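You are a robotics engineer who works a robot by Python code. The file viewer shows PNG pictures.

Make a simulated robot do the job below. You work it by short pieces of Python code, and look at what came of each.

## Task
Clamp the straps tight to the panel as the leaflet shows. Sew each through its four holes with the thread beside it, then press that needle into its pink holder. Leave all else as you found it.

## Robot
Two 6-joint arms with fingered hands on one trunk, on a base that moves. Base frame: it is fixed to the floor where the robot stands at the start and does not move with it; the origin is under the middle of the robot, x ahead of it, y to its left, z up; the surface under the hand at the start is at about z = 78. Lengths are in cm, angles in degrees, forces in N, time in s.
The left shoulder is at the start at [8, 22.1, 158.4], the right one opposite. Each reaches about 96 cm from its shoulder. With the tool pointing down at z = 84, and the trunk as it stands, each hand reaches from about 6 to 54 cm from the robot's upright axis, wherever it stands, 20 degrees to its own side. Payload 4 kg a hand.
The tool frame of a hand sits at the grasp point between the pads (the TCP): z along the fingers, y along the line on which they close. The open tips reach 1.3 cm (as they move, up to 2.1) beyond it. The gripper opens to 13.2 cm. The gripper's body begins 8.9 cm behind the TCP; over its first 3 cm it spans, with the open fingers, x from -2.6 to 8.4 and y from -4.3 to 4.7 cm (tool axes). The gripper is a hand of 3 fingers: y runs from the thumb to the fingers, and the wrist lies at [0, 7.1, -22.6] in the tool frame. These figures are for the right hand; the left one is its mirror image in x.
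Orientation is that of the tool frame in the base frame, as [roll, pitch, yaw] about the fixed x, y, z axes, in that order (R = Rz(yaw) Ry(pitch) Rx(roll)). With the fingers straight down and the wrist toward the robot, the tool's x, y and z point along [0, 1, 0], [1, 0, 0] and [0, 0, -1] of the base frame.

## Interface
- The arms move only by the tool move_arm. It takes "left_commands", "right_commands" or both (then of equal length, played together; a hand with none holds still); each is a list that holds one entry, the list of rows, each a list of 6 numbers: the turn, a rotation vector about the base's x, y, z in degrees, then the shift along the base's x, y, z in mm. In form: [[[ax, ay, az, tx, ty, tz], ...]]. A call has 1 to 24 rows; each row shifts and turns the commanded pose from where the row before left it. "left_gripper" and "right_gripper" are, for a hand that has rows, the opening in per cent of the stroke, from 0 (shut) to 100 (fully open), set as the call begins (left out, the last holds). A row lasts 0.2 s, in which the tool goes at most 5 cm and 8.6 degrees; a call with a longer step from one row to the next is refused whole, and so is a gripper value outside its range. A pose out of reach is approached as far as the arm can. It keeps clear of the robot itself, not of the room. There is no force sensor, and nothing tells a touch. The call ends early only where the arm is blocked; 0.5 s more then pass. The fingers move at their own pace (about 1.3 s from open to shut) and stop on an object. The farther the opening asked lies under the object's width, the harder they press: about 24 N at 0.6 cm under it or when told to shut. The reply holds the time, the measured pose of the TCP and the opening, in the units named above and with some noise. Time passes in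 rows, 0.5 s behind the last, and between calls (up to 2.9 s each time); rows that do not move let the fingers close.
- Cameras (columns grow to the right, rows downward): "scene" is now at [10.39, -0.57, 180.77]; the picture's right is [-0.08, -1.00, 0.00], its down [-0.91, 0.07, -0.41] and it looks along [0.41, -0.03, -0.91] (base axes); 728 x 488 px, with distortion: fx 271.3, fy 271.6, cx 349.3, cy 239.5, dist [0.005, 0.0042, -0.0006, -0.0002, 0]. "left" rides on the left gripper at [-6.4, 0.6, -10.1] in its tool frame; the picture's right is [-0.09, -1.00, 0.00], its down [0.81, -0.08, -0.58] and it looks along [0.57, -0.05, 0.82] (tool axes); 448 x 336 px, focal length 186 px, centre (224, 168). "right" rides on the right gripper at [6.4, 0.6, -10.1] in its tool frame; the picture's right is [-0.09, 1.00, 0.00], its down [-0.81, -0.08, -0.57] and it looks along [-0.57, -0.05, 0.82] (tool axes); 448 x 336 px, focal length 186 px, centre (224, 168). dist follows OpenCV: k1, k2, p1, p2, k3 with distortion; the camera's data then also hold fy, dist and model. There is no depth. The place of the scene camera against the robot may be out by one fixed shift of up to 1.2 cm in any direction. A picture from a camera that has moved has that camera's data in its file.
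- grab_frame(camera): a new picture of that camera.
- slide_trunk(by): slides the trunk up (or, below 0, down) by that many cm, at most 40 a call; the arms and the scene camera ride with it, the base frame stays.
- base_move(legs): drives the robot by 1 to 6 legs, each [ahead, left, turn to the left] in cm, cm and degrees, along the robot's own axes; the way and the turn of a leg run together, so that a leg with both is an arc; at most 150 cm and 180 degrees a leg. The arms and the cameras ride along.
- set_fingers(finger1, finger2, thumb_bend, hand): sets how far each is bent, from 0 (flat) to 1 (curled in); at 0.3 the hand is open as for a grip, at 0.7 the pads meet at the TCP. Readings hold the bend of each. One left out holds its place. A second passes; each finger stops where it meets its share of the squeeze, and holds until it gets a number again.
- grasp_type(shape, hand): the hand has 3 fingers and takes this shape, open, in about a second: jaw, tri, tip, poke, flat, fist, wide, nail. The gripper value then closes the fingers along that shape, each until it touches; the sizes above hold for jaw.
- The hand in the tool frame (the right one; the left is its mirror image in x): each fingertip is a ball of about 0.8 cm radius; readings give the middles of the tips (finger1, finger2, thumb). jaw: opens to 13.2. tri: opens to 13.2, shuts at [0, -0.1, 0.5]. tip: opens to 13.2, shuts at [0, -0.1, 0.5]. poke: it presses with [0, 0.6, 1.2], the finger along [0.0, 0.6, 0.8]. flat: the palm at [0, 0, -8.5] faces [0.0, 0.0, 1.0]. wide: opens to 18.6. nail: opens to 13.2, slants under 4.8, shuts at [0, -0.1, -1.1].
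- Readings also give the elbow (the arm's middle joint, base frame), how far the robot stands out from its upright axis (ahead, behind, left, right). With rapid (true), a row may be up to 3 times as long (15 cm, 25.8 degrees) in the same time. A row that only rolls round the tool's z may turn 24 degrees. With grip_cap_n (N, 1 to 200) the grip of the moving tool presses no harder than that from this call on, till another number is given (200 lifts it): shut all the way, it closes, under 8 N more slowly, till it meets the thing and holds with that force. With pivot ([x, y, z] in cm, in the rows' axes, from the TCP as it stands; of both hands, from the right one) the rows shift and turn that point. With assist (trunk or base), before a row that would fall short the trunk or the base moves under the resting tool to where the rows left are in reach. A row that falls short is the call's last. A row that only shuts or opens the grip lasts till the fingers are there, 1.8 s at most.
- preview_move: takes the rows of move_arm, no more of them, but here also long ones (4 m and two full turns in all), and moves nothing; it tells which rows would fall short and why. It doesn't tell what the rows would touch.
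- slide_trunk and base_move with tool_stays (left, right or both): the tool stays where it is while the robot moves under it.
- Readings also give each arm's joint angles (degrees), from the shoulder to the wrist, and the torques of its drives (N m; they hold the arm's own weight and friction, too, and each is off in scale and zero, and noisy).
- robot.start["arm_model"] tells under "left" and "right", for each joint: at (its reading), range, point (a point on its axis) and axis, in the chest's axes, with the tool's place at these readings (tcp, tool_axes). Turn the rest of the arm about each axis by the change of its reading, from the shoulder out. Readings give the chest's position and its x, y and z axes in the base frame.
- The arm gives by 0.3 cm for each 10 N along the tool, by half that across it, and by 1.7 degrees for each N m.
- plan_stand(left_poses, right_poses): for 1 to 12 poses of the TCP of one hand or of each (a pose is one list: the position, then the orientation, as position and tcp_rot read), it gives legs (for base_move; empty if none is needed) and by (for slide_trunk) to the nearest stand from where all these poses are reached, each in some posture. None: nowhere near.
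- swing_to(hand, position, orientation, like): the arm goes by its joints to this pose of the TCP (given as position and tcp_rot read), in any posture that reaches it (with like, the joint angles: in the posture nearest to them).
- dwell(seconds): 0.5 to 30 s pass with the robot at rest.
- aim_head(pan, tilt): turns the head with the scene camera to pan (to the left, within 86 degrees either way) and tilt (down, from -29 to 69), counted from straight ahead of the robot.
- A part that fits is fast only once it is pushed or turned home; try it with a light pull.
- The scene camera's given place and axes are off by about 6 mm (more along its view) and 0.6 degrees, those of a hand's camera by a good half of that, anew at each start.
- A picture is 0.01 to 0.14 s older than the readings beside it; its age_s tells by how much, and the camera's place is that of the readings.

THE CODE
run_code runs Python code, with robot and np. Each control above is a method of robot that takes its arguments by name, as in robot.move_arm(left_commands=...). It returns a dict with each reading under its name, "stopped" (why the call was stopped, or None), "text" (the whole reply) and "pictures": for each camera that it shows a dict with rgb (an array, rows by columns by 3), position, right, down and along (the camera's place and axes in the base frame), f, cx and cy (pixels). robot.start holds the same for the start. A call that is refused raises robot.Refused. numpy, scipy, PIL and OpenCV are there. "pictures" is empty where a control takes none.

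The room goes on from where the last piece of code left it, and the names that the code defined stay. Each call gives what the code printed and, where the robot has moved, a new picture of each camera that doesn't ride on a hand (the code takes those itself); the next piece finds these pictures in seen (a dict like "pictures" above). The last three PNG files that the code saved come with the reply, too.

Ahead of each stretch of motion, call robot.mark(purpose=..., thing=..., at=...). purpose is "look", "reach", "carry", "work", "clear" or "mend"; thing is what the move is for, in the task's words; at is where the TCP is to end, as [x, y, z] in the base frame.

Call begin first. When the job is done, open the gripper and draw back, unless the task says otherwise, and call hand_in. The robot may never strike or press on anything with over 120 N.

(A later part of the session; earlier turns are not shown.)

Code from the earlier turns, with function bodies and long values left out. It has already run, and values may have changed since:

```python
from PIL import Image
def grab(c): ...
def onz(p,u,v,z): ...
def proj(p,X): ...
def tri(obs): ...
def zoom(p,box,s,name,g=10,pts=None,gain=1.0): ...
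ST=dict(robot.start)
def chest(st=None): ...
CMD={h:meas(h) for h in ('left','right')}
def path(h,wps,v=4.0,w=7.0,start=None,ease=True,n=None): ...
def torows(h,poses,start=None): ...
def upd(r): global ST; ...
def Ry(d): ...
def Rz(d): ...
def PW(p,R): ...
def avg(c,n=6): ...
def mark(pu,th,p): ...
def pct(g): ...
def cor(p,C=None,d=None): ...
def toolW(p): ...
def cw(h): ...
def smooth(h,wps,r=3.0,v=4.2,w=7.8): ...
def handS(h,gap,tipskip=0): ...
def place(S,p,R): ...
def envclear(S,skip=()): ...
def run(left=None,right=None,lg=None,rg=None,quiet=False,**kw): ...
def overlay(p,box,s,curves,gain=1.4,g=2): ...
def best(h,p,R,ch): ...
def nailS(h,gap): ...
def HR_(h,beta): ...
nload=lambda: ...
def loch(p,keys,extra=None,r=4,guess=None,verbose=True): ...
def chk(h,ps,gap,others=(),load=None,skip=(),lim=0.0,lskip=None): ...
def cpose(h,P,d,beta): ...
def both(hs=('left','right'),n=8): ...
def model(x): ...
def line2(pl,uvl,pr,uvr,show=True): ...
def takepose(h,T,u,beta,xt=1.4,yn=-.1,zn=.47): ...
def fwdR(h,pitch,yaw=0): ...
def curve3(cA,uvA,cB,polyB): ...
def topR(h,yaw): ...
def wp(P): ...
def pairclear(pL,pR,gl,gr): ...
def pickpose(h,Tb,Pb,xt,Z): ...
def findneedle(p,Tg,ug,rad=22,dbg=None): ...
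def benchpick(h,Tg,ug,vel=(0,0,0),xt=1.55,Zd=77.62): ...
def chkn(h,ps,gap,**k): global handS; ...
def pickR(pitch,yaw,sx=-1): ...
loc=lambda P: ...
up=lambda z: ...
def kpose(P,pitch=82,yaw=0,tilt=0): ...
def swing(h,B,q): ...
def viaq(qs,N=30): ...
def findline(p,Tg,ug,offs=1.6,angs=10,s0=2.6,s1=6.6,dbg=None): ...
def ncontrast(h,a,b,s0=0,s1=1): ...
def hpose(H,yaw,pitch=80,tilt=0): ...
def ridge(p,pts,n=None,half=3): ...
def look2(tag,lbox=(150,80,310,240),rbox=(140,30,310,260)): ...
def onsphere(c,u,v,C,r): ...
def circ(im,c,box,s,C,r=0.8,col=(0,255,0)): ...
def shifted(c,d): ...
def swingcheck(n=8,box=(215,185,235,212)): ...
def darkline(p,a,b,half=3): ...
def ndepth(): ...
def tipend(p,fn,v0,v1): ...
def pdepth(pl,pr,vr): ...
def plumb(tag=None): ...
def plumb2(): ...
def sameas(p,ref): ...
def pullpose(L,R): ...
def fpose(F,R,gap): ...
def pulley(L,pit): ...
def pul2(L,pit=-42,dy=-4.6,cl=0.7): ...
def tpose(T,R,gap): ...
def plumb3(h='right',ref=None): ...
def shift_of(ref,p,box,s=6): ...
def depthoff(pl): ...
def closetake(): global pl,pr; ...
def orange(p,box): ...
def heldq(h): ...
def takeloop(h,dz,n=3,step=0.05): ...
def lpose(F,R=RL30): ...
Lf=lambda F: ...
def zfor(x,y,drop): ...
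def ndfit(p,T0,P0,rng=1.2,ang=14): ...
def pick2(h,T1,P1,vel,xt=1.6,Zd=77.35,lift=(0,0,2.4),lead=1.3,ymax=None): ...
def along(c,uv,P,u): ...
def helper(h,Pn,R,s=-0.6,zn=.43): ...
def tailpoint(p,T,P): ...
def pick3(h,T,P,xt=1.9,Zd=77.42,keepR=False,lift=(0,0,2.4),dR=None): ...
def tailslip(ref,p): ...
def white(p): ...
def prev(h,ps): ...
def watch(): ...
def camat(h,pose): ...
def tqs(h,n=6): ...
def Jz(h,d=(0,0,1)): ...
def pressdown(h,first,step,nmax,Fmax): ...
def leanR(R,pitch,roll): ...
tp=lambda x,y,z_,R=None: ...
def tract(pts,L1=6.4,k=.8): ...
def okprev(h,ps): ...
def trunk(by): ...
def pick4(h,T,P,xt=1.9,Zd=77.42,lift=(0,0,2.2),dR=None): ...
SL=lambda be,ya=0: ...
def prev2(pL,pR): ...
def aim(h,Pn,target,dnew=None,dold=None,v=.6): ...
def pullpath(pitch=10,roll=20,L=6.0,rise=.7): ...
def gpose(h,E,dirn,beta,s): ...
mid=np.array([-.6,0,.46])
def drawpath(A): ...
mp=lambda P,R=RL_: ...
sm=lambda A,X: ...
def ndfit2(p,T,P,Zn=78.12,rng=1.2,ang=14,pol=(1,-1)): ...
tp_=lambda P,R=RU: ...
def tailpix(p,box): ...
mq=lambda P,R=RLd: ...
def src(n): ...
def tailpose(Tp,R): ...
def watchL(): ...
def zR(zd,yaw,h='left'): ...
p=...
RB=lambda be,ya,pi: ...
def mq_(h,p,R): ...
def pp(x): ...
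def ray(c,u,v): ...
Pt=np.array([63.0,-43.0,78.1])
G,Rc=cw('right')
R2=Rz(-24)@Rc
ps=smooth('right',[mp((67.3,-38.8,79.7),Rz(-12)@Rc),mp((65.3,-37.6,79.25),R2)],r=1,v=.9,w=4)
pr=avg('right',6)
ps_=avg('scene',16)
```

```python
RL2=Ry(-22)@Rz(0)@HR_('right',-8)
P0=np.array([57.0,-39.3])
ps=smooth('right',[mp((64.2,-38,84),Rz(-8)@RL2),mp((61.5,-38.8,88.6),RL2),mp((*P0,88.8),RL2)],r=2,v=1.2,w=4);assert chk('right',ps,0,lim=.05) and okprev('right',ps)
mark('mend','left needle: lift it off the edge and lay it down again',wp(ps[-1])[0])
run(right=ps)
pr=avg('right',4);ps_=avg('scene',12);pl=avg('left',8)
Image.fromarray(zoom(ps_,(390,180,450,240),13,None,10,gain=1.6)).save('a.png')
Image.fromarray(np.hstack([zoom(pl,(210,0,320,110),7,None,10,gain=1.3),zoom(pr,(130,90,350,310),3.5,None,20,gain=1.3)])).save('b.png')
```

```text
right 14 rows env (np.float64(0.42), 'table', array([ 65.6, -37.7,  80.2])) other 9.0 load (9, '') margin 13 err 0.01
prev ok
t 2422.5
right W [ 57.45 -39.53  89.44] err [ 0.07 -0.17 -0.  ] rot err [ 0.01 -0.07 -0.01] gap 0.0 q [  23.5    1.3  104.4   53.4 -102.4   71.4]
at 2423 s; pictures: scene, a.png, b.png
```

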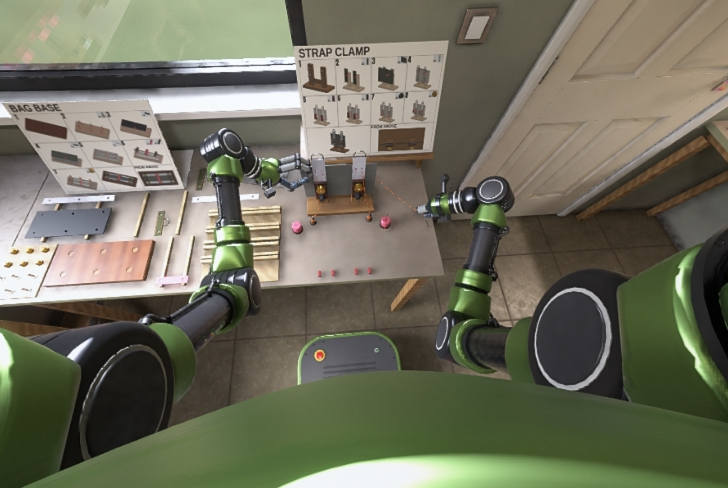

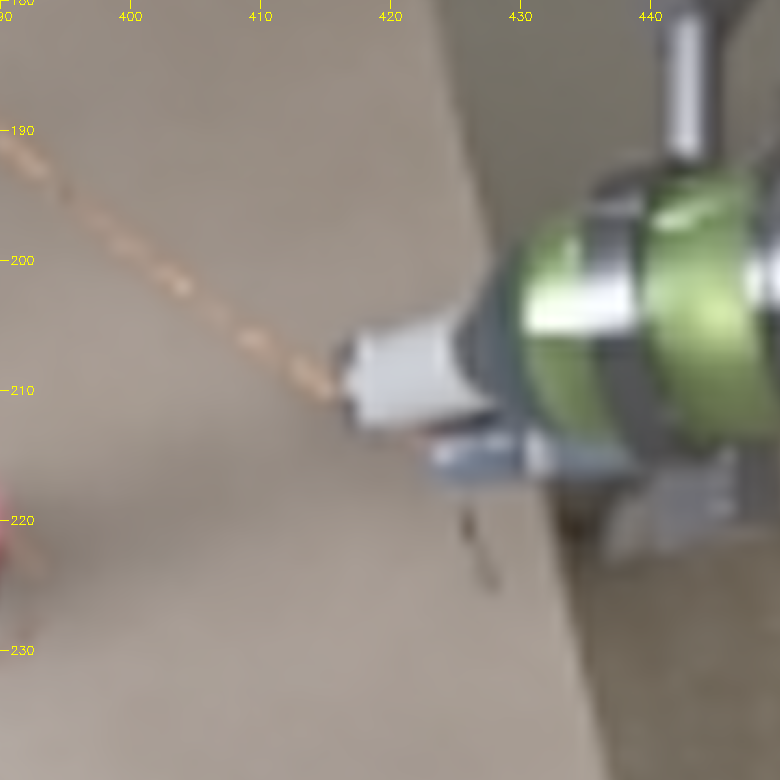

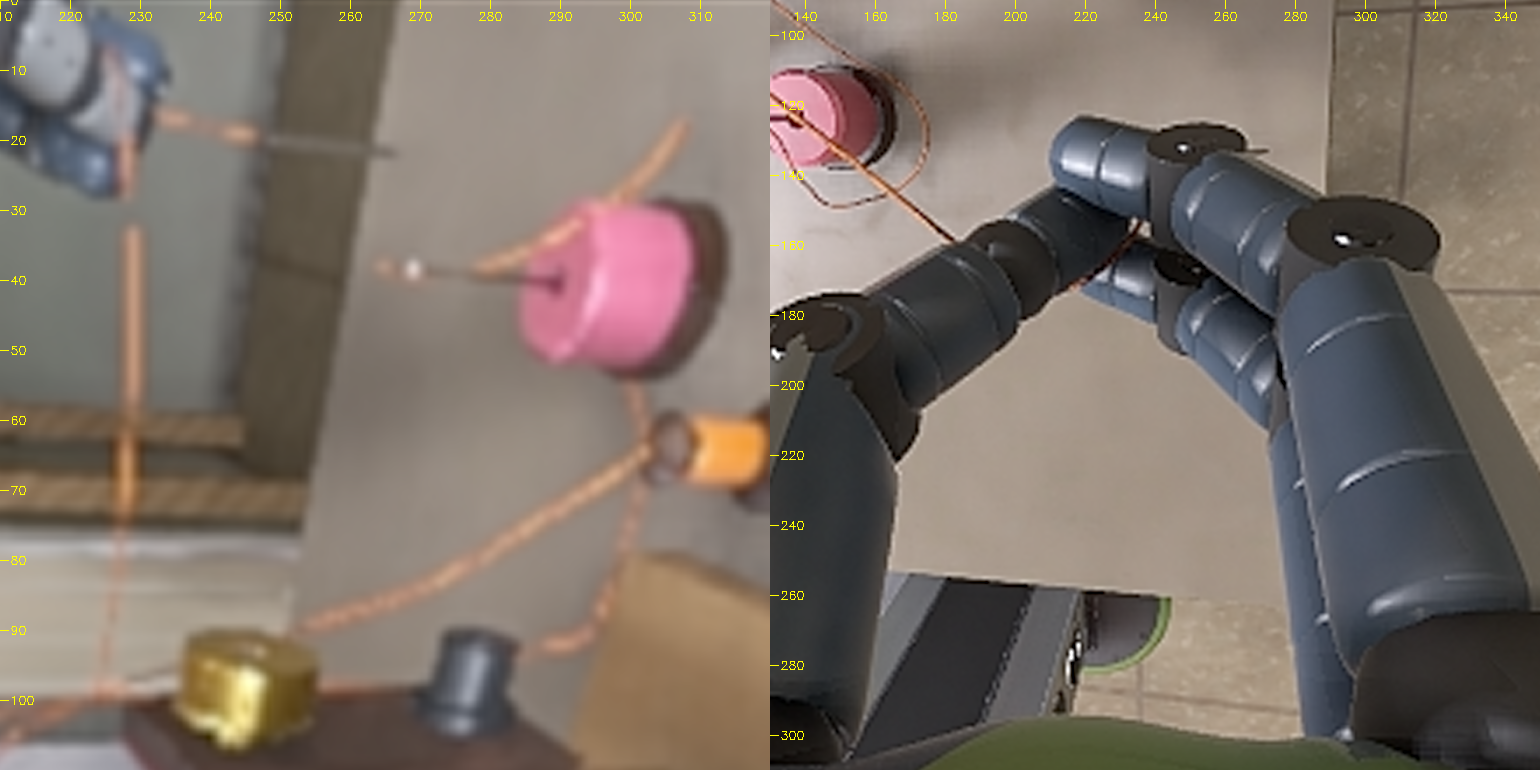

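```python
pl['d']=np.zeros(6);pr['d']=np.zeros(6);cl,cr,cs=cor(pl),cor(pr),cor(ps_);t,R=toolW(pr);print(t+R@mid)
print(onz(cs,428,225.3,78.05),onz(cr,272.5,133,78.05),onz(cl,266.5,22,78.05),tri([(cr,272.5,133),(cl,266.5,22)]))
print('edge',onz(cr,290,133,78),onz(cr,289.5,90,78))
Image.fromarray(zoom(pl,(200,110,330,200),8,None,10,gain=1.3)).save('a.png')
```

```text
[ 57.07 -39.46  88.8 ]
[ 58.04 -43.48  78.05] [ 58.1  -43.72  78.05] [ 57.51 -43.34  78.05] (array([ 57.8 , -43.74,  77.82]), [[0.0, 2.4], [-0.2, 1.6]])
edge [ 58.05 -45.75  78.  ] [ 62.86 -45.46  78.  ]
at 2423 s; pictures: a.png
```

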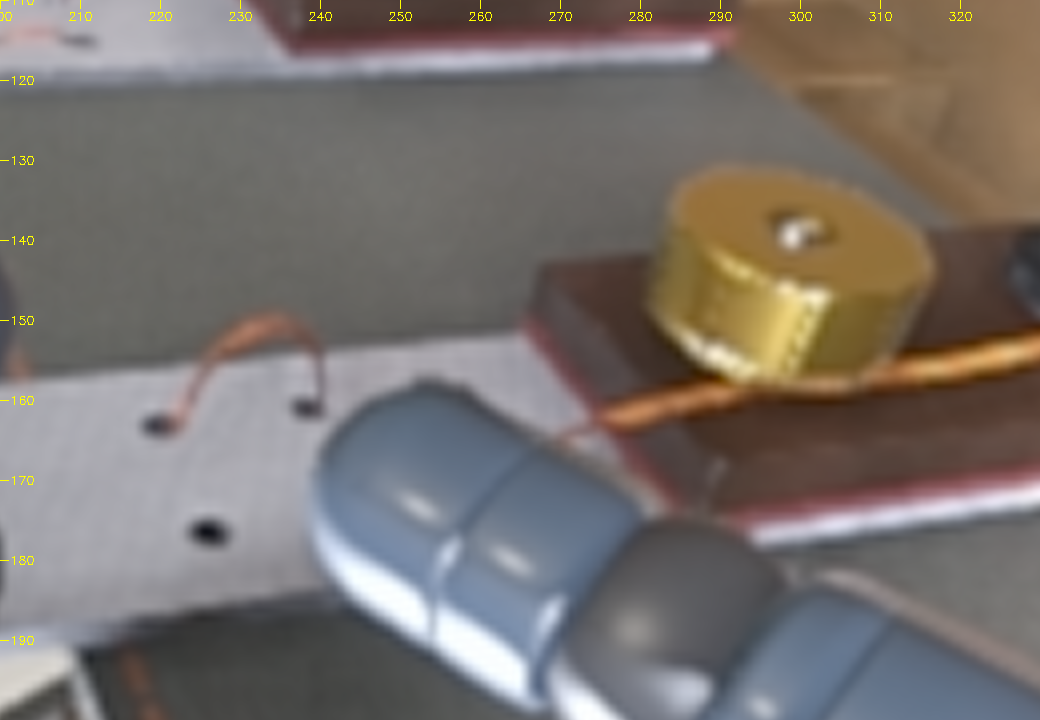

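```python
ps=smooth('right',[mp((60.5,-38.7,88.4),RL2),mp((64,-38,86.5),RL2),mp((67.3,-37.4,83.2),RL2),mp((69.4,-37,79.4),RL2)],r=2,v=1.3);assert chk('right',ps,0,lim=.05) and okprev('right',ps)
mark('carry','left needle: lay it on the bench to pick it up by its eye end',wp(ps[-1])[0])
run(right=ps)
pr=avg('right',4);ps_=avg('scene',12);pl=avg('left',8)
Image.fromarray(zoom(ps_,(390,180,450,240),13,None,10,gain=1.6)).save('a.png')
Image.fromarray(np.hstack([zoom(pl,(210,0,320,110),7,None,10,gain=1.3),zoom(pr,(130,90,350,310),3.5,None,20,gain=1.3)])).save('b.png')
```

```text
right 14 rows env (np.float64(0.25), 'table', array([ 69.8, -37.1,  80. ])) other 9.0 load (9, '') margin 13 err 0.00
prev ok
t 2429.4
right W [ 69.8  -37.15  80.08] err [ 0.01 -0.08  0.03] rot err [ 0.07 -0.04  0.01] gap 0.0 q [ 15.5  19.3  65.4  52.1 -83.3  59.5]
at 2430 s; pictures: scene, a.png, b.png
```

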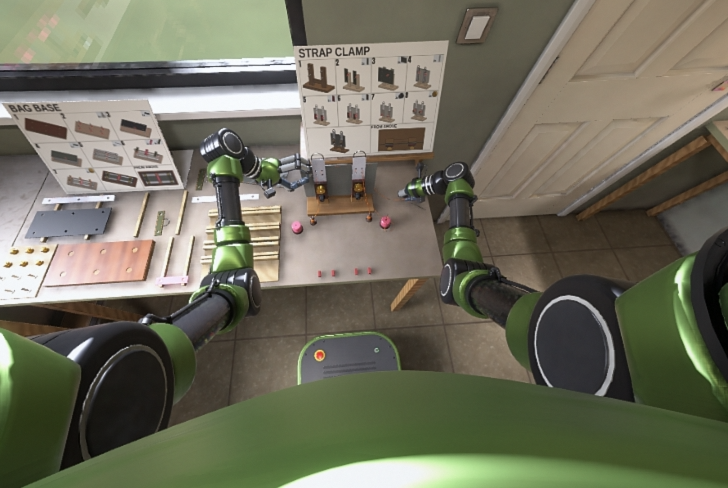

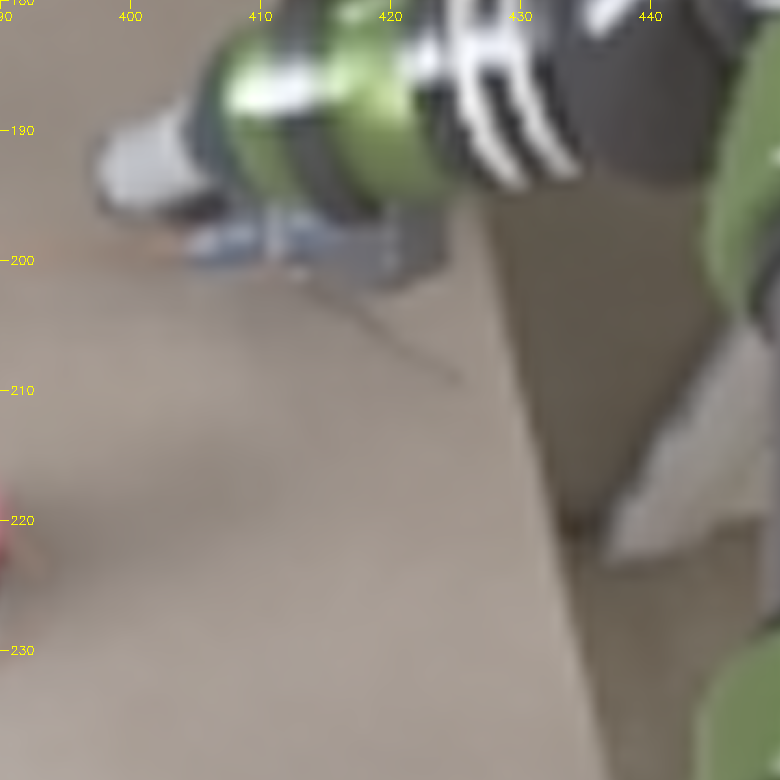

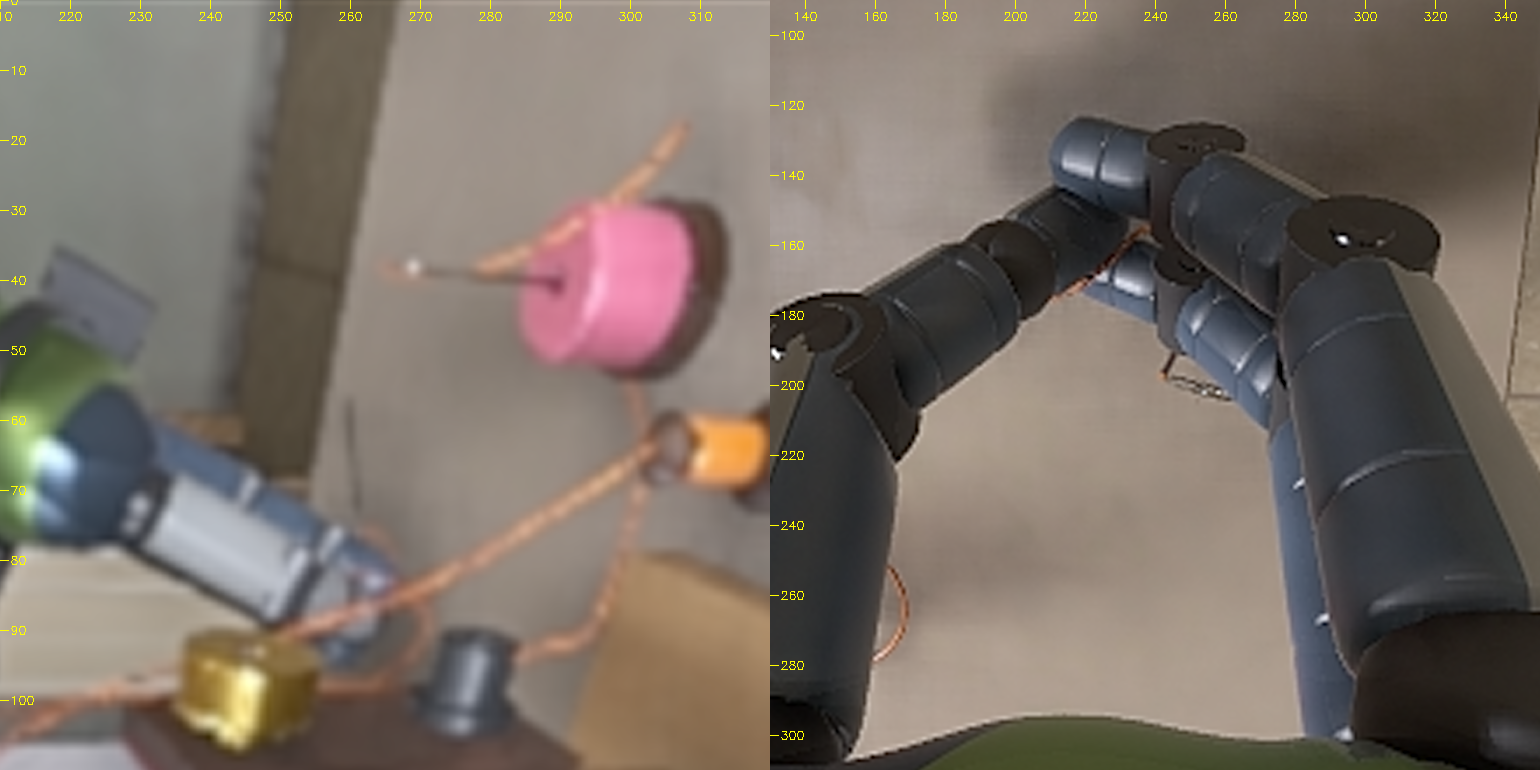

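```python
pl['d']=np.zeros(6);pr['d']=np.zeros(6);cl,cr,cs=cor(pl),cor(pr),cor(ps_)
Tt=onz(cr,243,197.5,78.15);print(Tt,onz(cr,261,203,78.12),tri([(cr,243,197.5),(cl,261.3,74.5)]),onz(cs,425.3,209,78.1),onz(cl,260,56.5,78.1))
Pt=np.array([64.6,-43.7,78.1]);u_=Tt-Pt;print(np.linalg.norm(u_),np.degrees(np.arctan2(u_[1],u_[0])))
for dz in (0,-1,-2,-3,-5):
    ch=(chest()[0]+[0,0,dz],chest()[1]);G=pickpose('right',Tt,Pt,1.85,77.4);print(dz,best('right',*G,ch)[:80],'|||',best('right',G[0]+[0,0,3],G[1],ch)[:80])
r=robot.preview_move(right_commands=[torows('right',[PW(G[0]+[0,0,3],G[1]),PW(*G)])]);print([l for l in r['text'].split('\n') if 'reach' in l or 'short' in l or 'row' in l])
```

```text
[ 65.93 -38.42  78.15] [ 65.51 -39.85  78.12] (array([ 66.94, -38.4 ,  79.64]), [[-1.9, -5.1], [-0.4, -1.7]]) [ 64.77 -43.73  78.1 ] [ 64.3  -43.24  78.1 ]
5.441491101203418 75.82944235946965
0 unreach ||| [8, 41, 34, 5, -115, 7] m0
-1 [8, 46, 21, 5, -107, 7] m8 ||| [8, 40, 38, 5, -118, 8] m-2
-2 [8, 43, 29, 5, -111, 7] m3 ||| lim -5
-3 [8, 41, 34, 5, -115, 7] m0 ||| lim -7
-5 lim -5 ||| lim -11
['every row is in reach']
at 2433 s; pictures: scene
```

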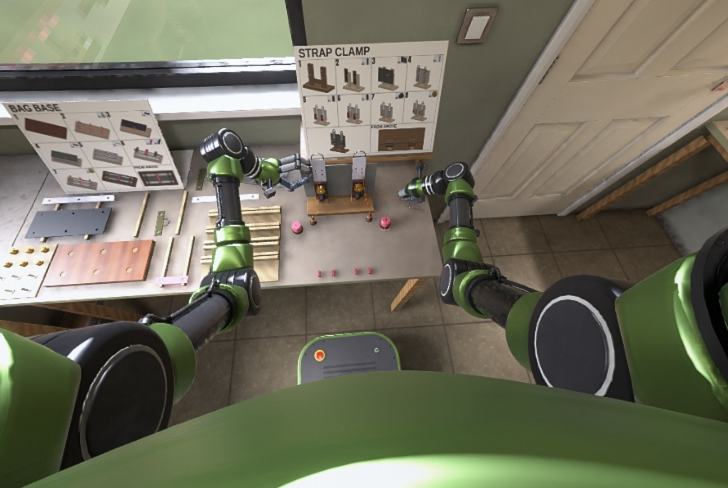

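```python
RL3=Ry(-28)@Rz(-4)@HR_('right',-8)
ps=smooth('right',[mp((67,-38,86),RL2),mp((63,-39,93.3),RL3),mp((55.5,-39.3,93.6),RL3)],r=3,v=1.5,w=4);assert chk('right',ps,0,lim=.05) and okprev('right',ps)
mark('mend','left needle: lift it free and lay it down again',wp(ps[-1])[0])
run(right=ps)
pr=avg('right',2);pl=avg('left',3);ps_=avg('scene',4)
Image.fromarray(zoom(ps_,(395,180,455,240),13,None,10,gain=1.6)).save('a.png')
Image.fromarray(np.hstack([zoom(pl,(190,0,300,110),7,None,10,gain=1.3),zoom(pr,(130,60,350,280),3.5,None,20,gain=1.3)])).save('b.png')
```

```text
right 17 rows env (np.float64(0.58), 'table', array([ 69.7, -37.1,  80.4])) other 9.0 load (9, '') margin 13 err 0.01
prev ok
t 2439.8
right W [ 55.91 -39.52  94.33] err [ 0.1  -0.12  0.05] rot err [-0.16  0.15 -0.09] gap 0.0 q [  26.1   -3.2  115.5   57.2 -101.7   74.2]
at 2440 s; pictures: scene, a.png, b.png
```

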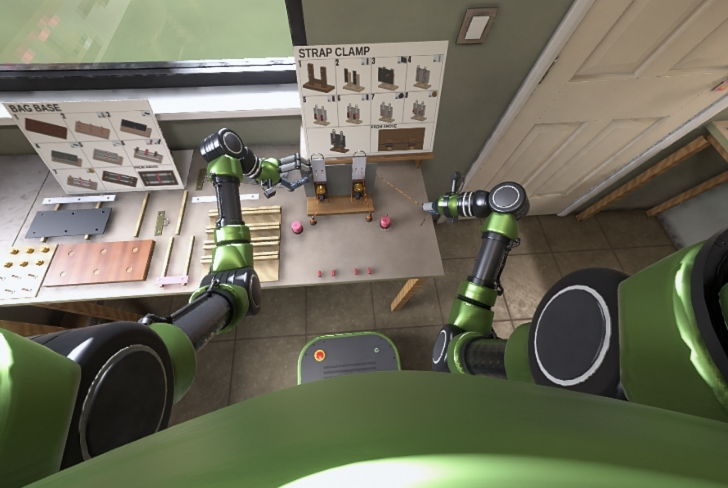

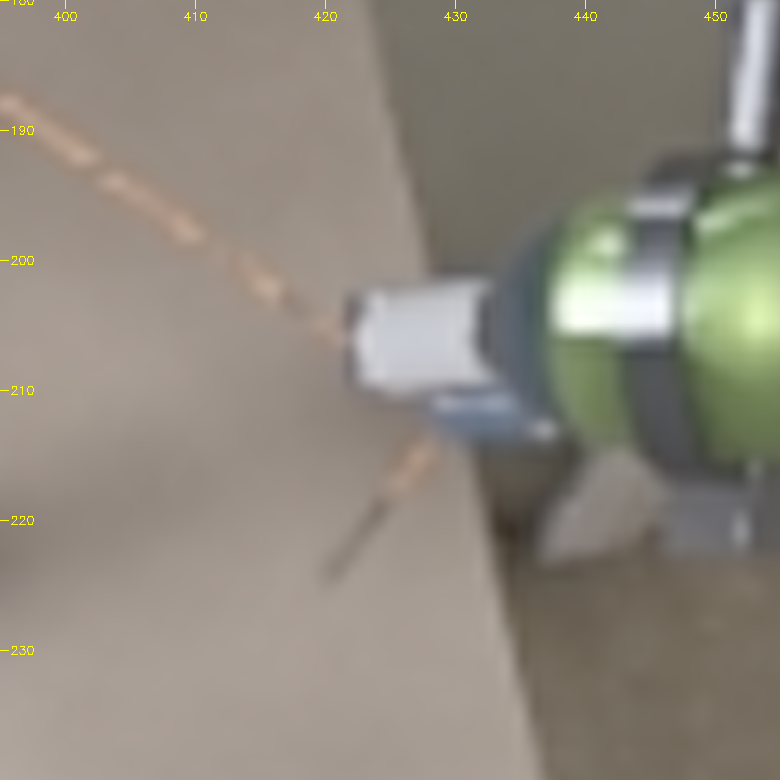

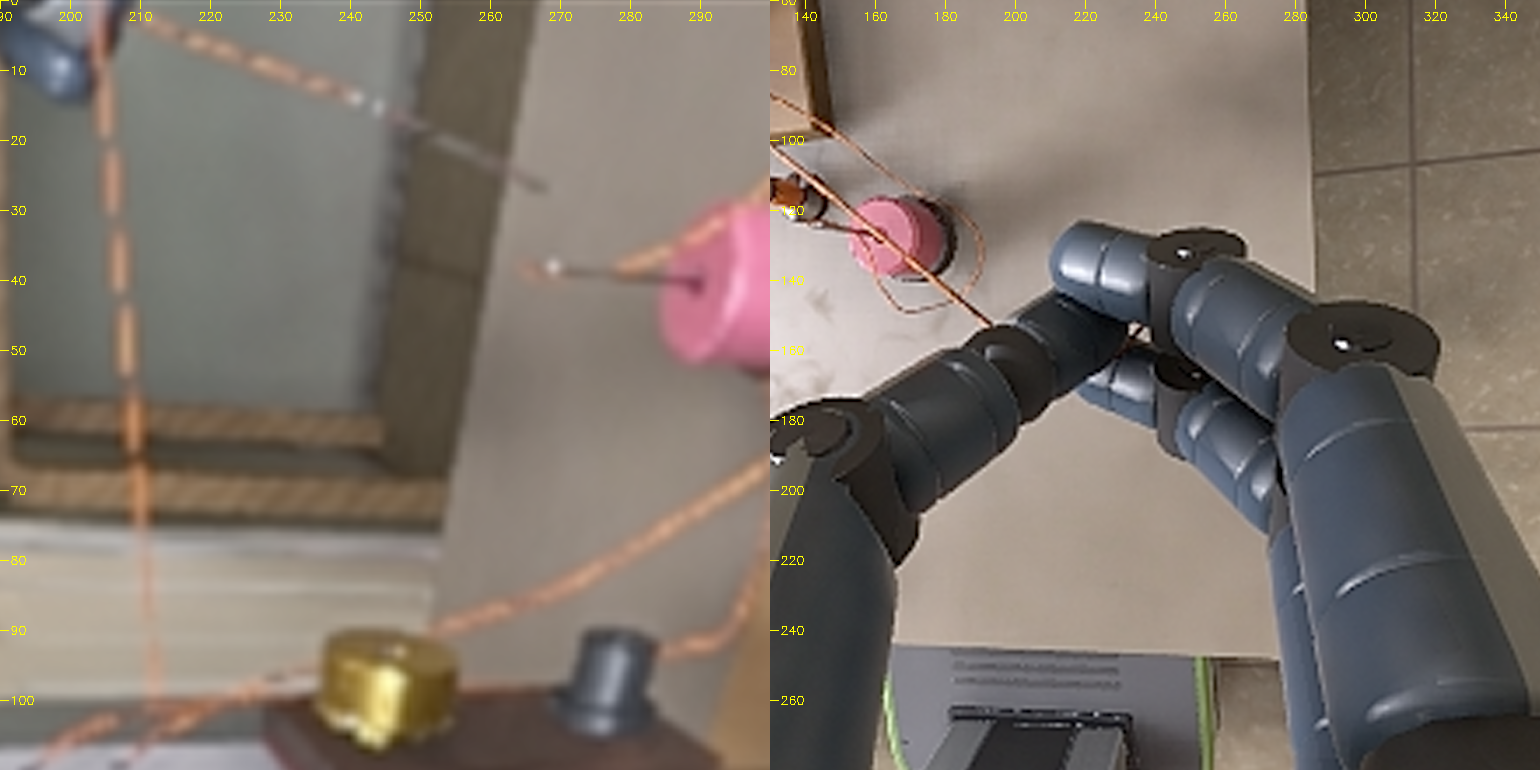

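```python
pl['d']=np.zeros(6);cl,cs=cor(pl),cor(ps_);print(tri([(cs,420,224.5),(cl,268,27)]),tri([(cs,425,217.5),(cl,240,13.5)]))
ps1=smooth('right',[mp((55.7,-39.8,96.6),RL3),mp((56.3,-39.9,96.8),RL3)],r=.5,v=.9)
CM=CMD['right'];CMD['right']=ps1[-1]
ps2=smooth('right',[mp((58.5,-39.8,96),RL3),mp((63,-39.3,93.8),RL3),mp((67.5,-38.5,89),RL3),mp((69,-38,84.5),RL2)],r=2,v=1.1,w=4);CMD['right']=CM
ps=ps1+[ps1[-1]]*2+ps2;print(len(ps))
assert chk('right',ps,0,lim=.05) and okprev('right',ps[:24])
mark('carry','left needle: lay it on the bench to pick it up by its eye end',wp(ps[-1])[0])
run(right=ps)
pr=avg('right',4);pl=avg('left',4);ps_=avg('scene',10)
Image.fromarray(zoom(ps_,(385,175,445,235),13,None,10,gain=1.6)).save('a.png')
Image.fromarray(np.hstack([zoom(pl,(200,0,310,110),7,None,10,gain=1.3),zoom(pr,(130,80,350,300),3.5,None,20,gain=1.3)])).save('b.png')
```

```text
(array([ 58.24, -40.46,  78.92]), [[0.1, -0.3], [0.4, -0.5]]) (array([ 56.83, -40.11,  86.04]), [[-0.1, 0.3], [-0.3, 0.5]])
27
right 27 rows env (np.float64(4.85), 'shelf', array([ 69.4, -38.1,  85.1])) other 9.0 load (9, '') margin 10 err 0.01
prev ok
t 2448.5
right W [ 69.56 -38.22  85.1 ] err [ 0.17 -0.16 -0.05] rot err [-0.12 -0.15  0.11] gap 0.0 q [ 16.8  18.   75.9  51.6 -89.9  65.7]
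at 2449 s; pictures: scene, a.png, b.png
```

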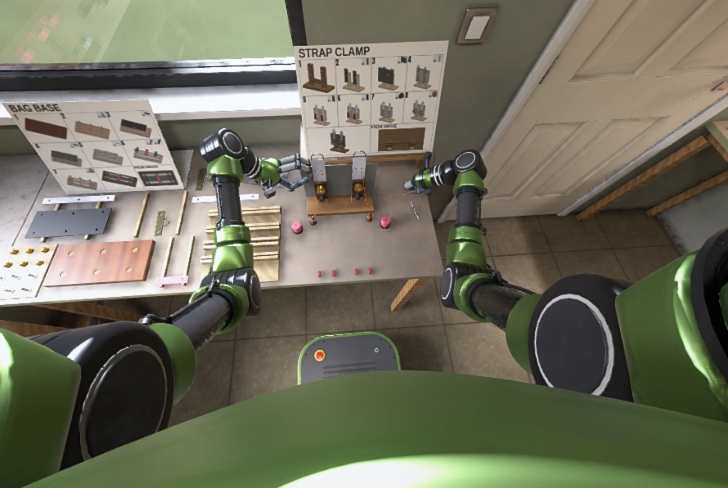

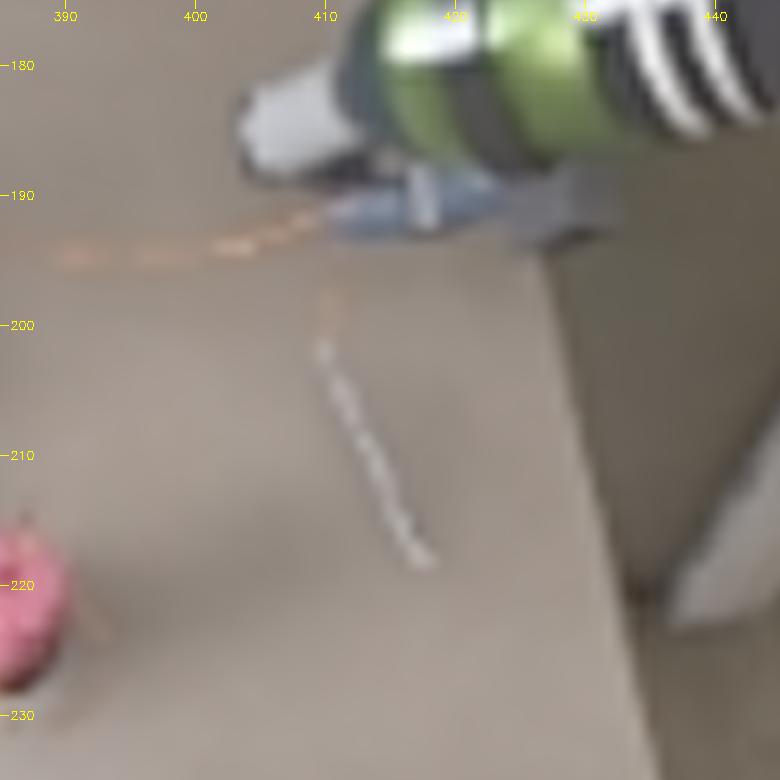

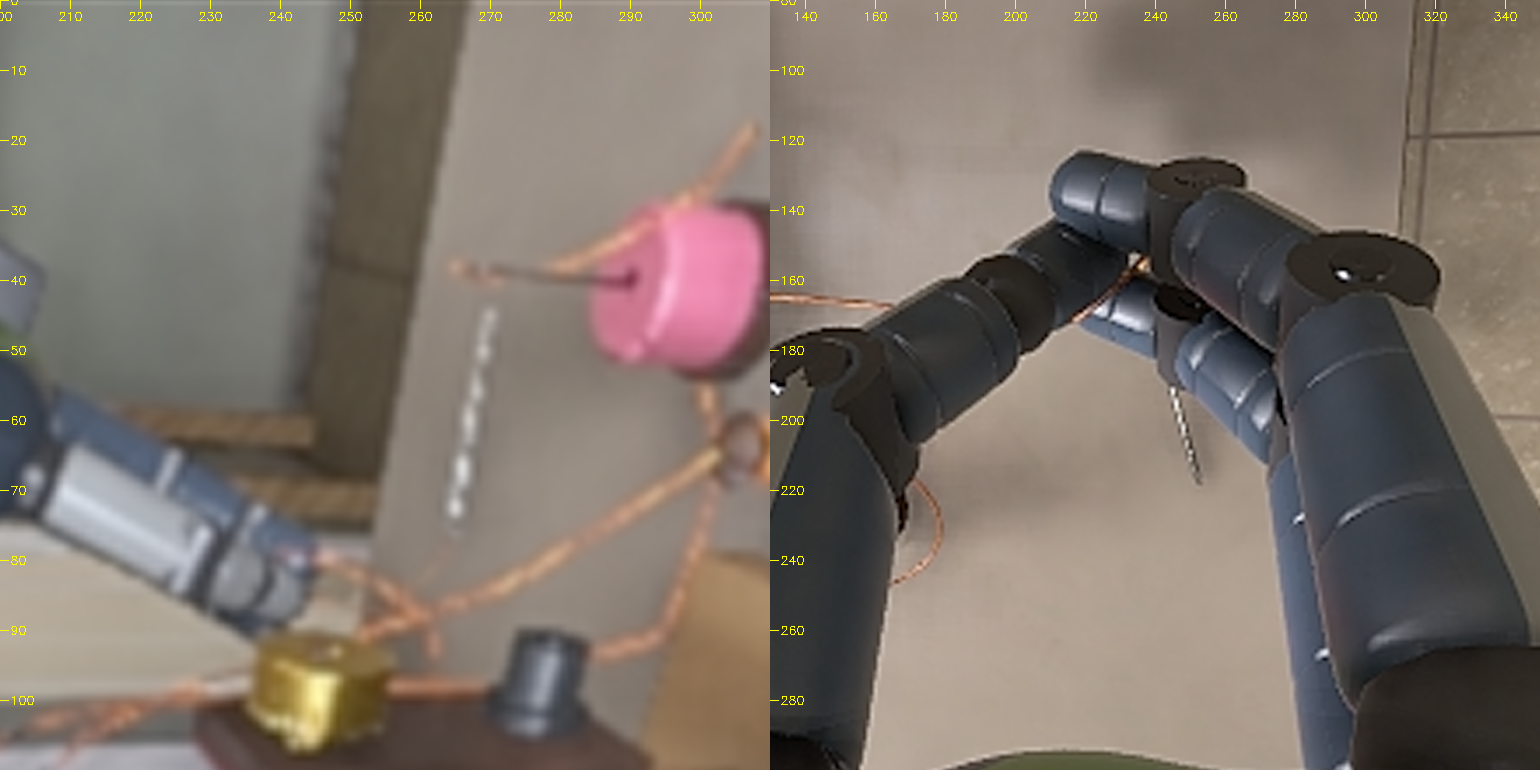

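```python
print(envclear(place(handS('right',13),*cw('right'))))
mark('reach','left needle (eye end)',[65.9,-38.9,77.4])
upd(robot.grasp_type(shape='nail',hand='right'))
pr=avg('right',4);pr['d']=np.zeros(6);cr=cor(pr);cs=cor(ps_)
T=onz(cs,410,201.5,78.12);Pq=onz(cs,418,219,78.12);print(T,Pq)
Image.fromarray(overlay(pr,(100,40,340,260),4,[(proj(cr,np.linspace(T,Pq,8)),(0,255,0))],g=20)).save('b.png')
```

```text
(np.float64(4.512306970544626), 'table')
[ 68.34 -38.65  78.12] [ 60.8  -40.34  78.12]
at 2450 s; pictures: scene, b.png
```

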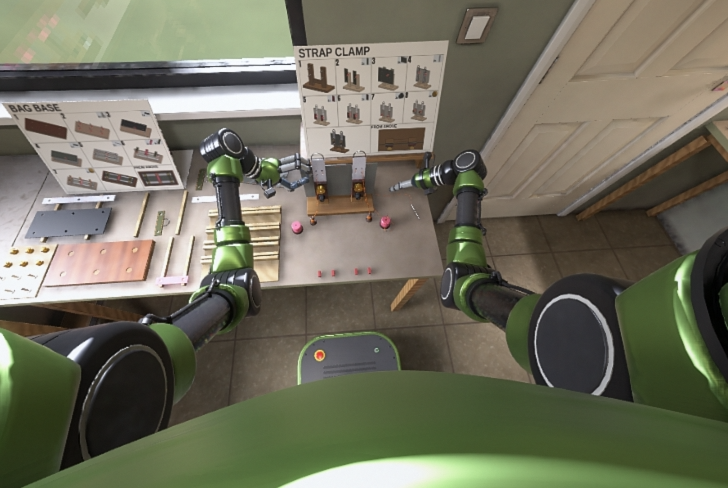

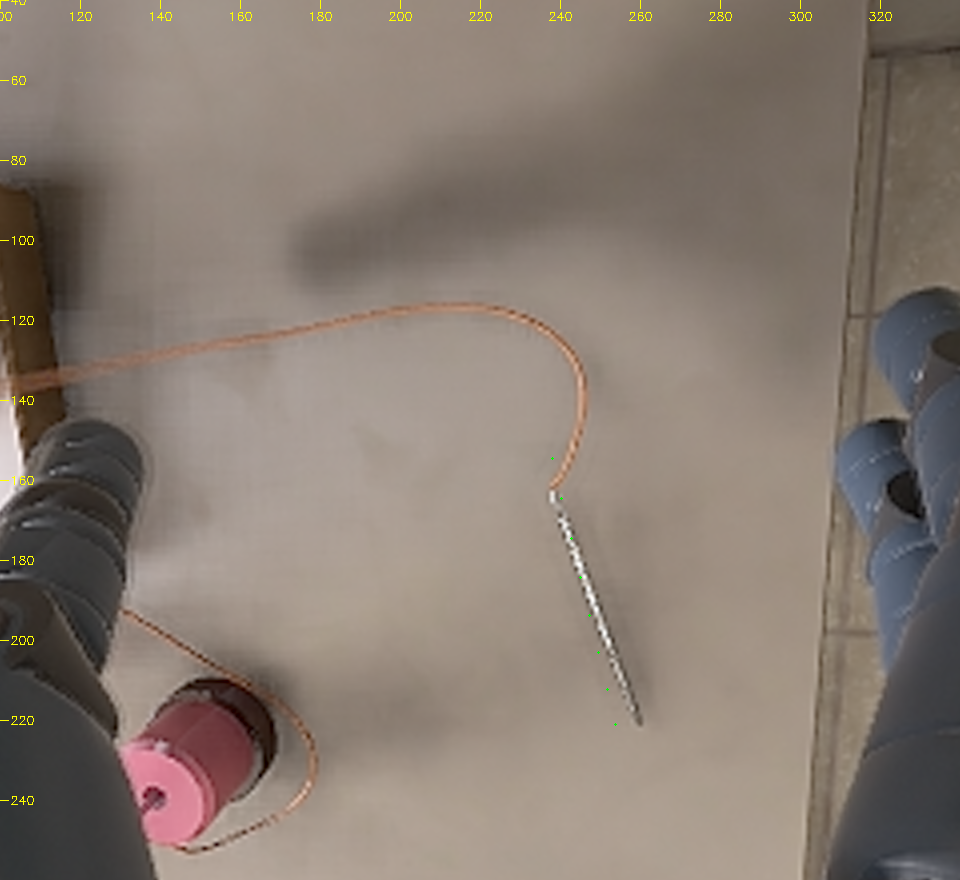

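```python
T=onz(cr,238,162,78.12);Pq=onz(cr,260,221.3,78.12);print(T,Pq,np.linalg.norm(T-Pq),np.degrees(np.arctan2(*(T-Pq)[1::-1])))
G=pickpose('right',T,Pq,1.85,80.3);ps=path('right',[PW(*G)],n=7);print(best('right',*pickpose('right',T,Pq,1.85,77.4),chest())[:36]);assert chkn('right',ps,1.8) and okprev('right',ps)
run(right=ps,rg=pct(1.8),grip_cap_n=15,quiet=True);print(ST['right_finger_gap'])
h='right'
p=avg(h,3);T,Pq,sc=ndfit2(p,T,Pq,pol=(1,));t,R=toolW(p);print(T,Pq,R.T@(T-t),R.T@(Pq-t))
Image.fromarray(overlay(p,(160,80,290,230),6,[(proj(cor(p),np.linspace(T,Pq,8)),(0,255,0))],g=10)).save('b.png')
```

```text
[ 67.54 -38.65  78.12] [ 60.82 -41.02  78.12] 7.1223428934259205 19.407131384569702
[13, 33, 43, 34, -98, 57] m17 | [13,
right 7 rows env (np.float64(2.23), 'shelf', array([ 66.4, -39.2,  81.1])) other 9.0 load (9, '') margin 12 err 0.00
prev ok
2.49
fit -0.2 pol 1 tail shift 2.16
Traceback (most recent call last):
  File "code884", line 5, in <module>
    p=avg(h,3);T,Pq,sc=ndfit2(p,T,Pq,pol=(1,));t,R=toolW(p);print(T,Pq,R.T@(T-t),R.T@(Pq-t))
                       ~~~~~~^^^^^^^^^^^^^^^^^
  File "code806", line 17, in ndfit2
    print('fit %.1f pol %d tail shift %.2f'%(sc,s,s_));assert Tt is not None and s_>-1.55
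                                                              ^^^^^^^^^^^^^^^^^^^^^^^^^^^
AssertionError
at 2455 s; pictures: scene
```

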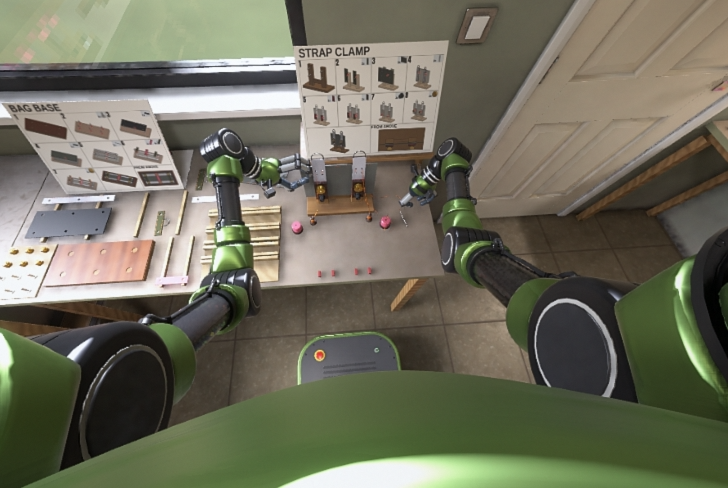

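```python
pr=avg('right',4);pr['d']=np.zeros(6);cr=cor(pr)
Image.fromarray(zoom(pr,(60,40,320,280),4,None,20,gain=1.3)).save('b.png')
ps_=avg('scene',8);Image.fromarray(zoom(ps_,(370,175,440,245),11,None,10,gain=1.5)).save('a.png')
```

```text
at 2458 s; pictures: b.png, a.png
```

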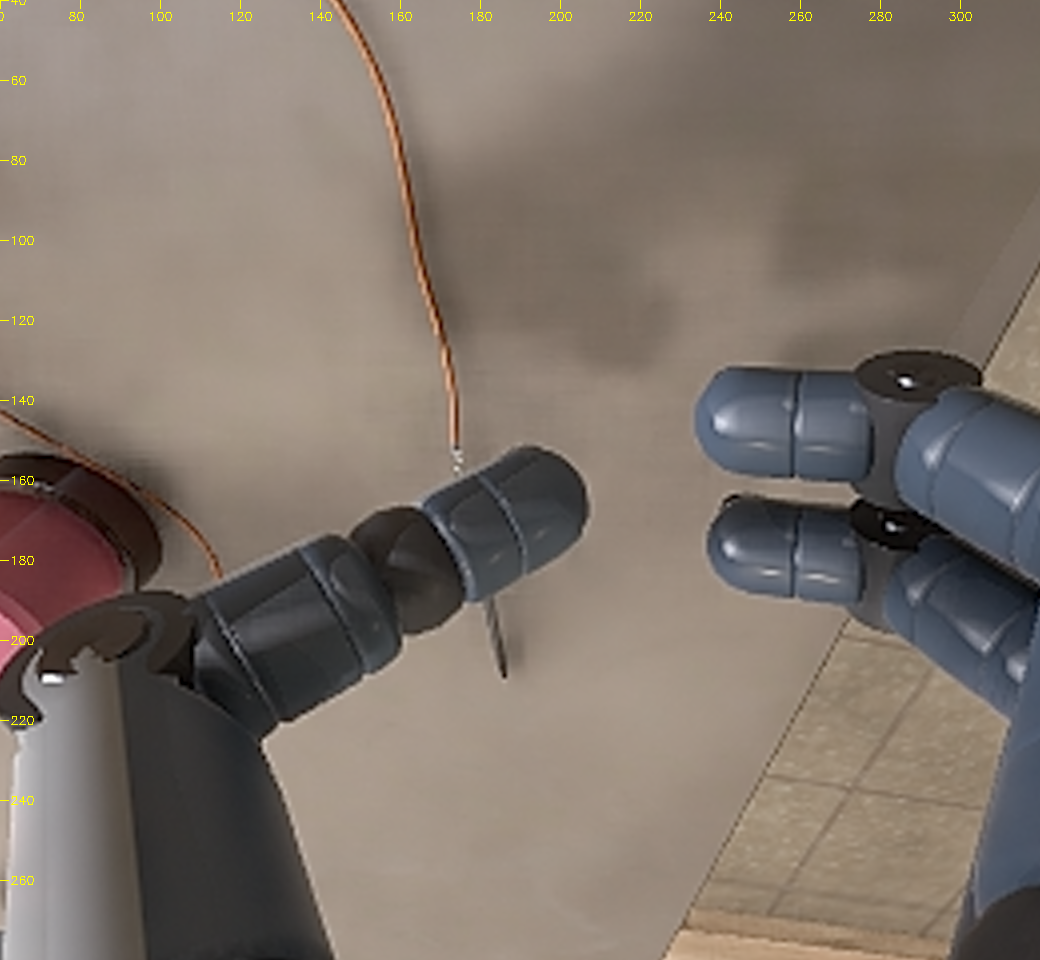

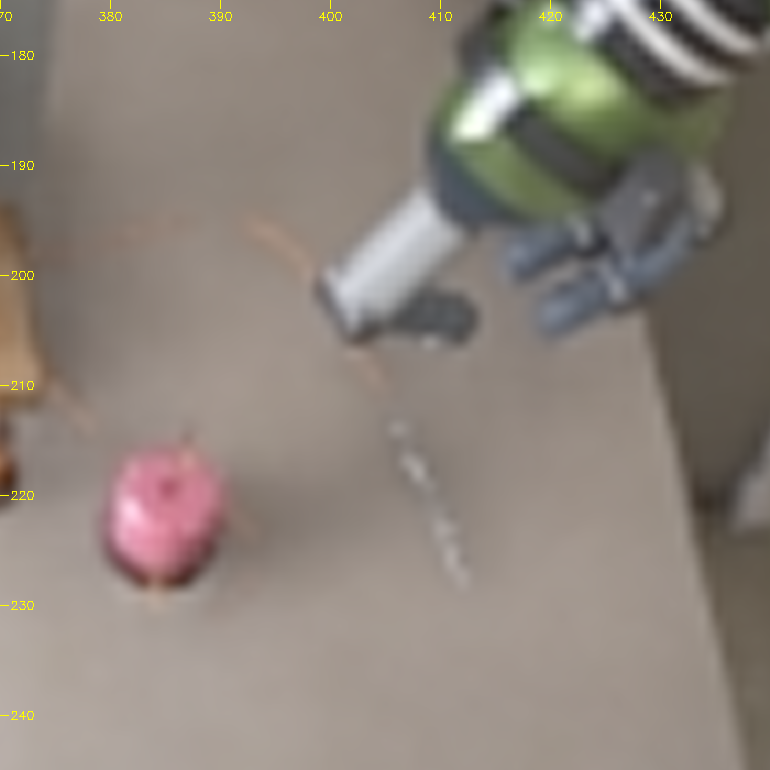

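```python
h='right'
T=onz(cr,174,152,78.12);Pq=onz(cr,186.3,210,78.12);print(T,Pq,np.linalg.norm(T-Pq))
p=avg(h,2)
try: T,Pq,sc=ndfit2(p,T,Pq,rng=1.6,ang=12);print(T,Pq)
except AssertionError: print('kept the guess')
G=pickpose(h,T,Pq,1.85,80.0);Gd=pickpose(h,T,Pq,1.85,77.4);e=envclear(place(nailS(h,2),*Gd),('table',));print(e);assert e[0]>.3
ps=path(h,[PW(*G)],v=1.3);assert chkn(h,ps,1.8)
mark('reach','left needle (eye end)',Gd[0])
run(right=ps,quiet=True)
pr=pick4(h,T,Pq,xt=1.85,lift=(0,0,2.2))
```

```text
[ 63.84 -36.13  78.12] [ 57.32 -37.94  78.12] 6.764965235770286
fit 11.5 pol -1 tail shift 2.16
kept the guess
(np.float64(0.8966359889622173), 'holdR')
right 5 rows env (np.float64(2.01), 'holdR', array([ 62.1, -36.8,  80. ])) other 9.0 load (9, '') margin 10 err 0.01
fit 1.1 pol 1 tail shift 2.16
Traceback (most recent call last):
  File "code886", line 10, in <module>
    pr=pick4(h,T,Pq,xt=1.85,lift=(0,0,2.2))
  File "code751", line 3, in pick4
    p=avg(h,2);T,P,sc=ndfit2(p,T,P);assert sc>4;t,R=toolW(p);CMD[h]=PW(np.r_[t[:2],cw(h)[0][2]],cw(h)[1])
                      ~~~~~~^^^^^^^
  File "code806", line 17, in ndfit2
    print('fit %.1f pol %d tail shift %.2f'%(sc,s,s_));assert Tt is not None and s_>-1.55
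                                                              ^^^^^^^^^^^^^^^^^^^^^^^^^^^
AssertionError
at 2463 s; pictures: scene
```

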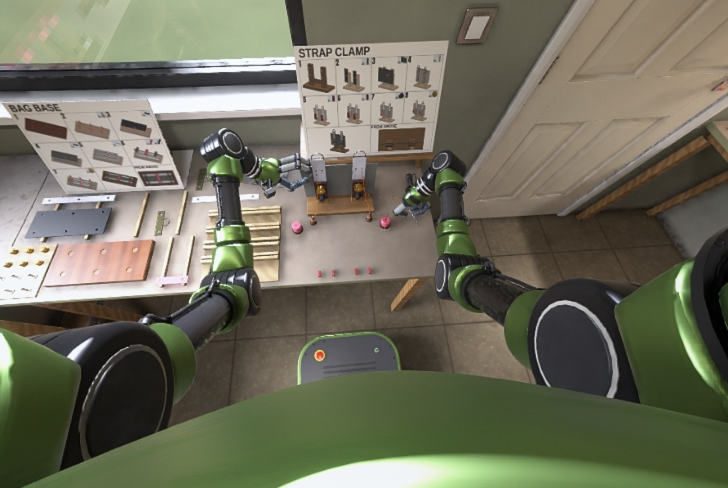

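```python
pr=avg('right',3);pr['d']=np.zeros(6);cr=cor(pr)
Image.fromarray(zoom(pr,(100,40,360,280),4,None,20,gain=1.3)).save('b.png')
ps_=avg('scene',8);Image.fromarray(zoom(ps_,(370,175,440,245),11,None,10,gain=1.5)).save('a.png')
```

```text
at 2466 s; pictures: b.png, a.png
```

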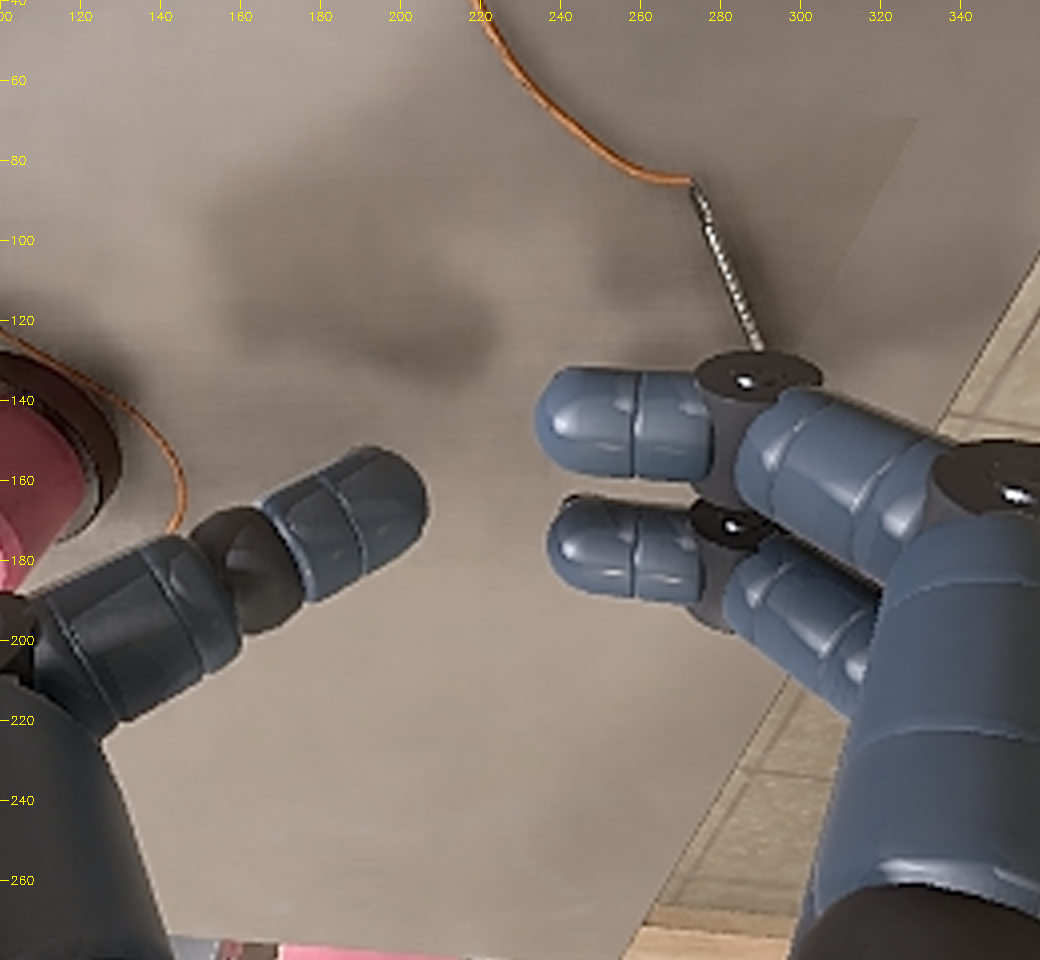

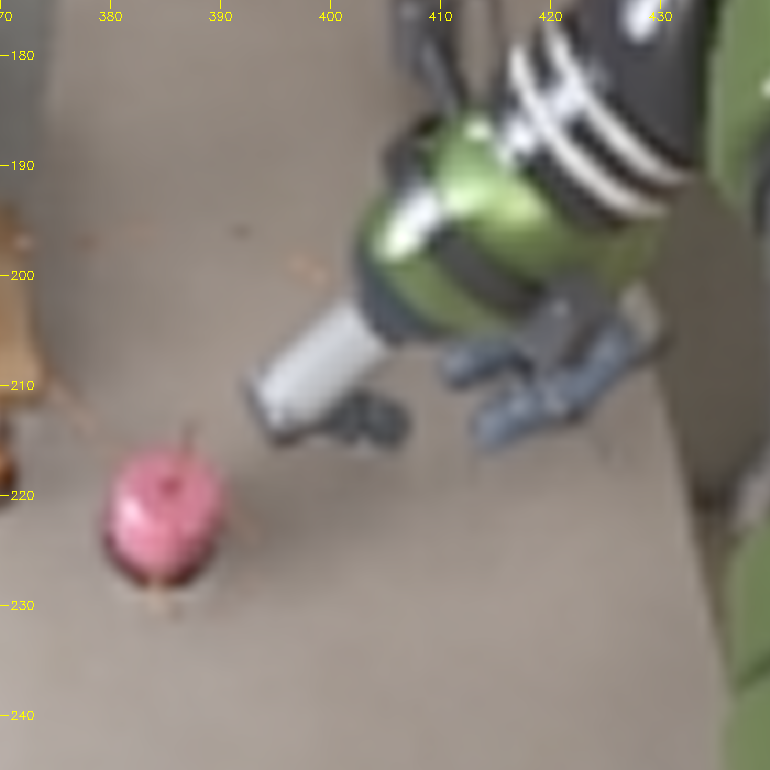

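```python
ims=[]
for i in range(12):
    r=robot.dwell(seconds=1.0);p=grab('right');ims.append(zoom(p,(140,50,340,230),1.9,None,0,gain=1.3));print(r['t'],end=' ')
Image.fromarray(np.vstack([np.hstack(ims[i*4:i*4+4]) for i in range(3)])).save('b.png')
```

```text
2470.1 2471.2 2472.2 2473.2 2474.2 2475.2 2476.3 2477.3 2478.3 2479.3 2480.3 2481.4
at 2481 s; pictures: scene, b.png
```

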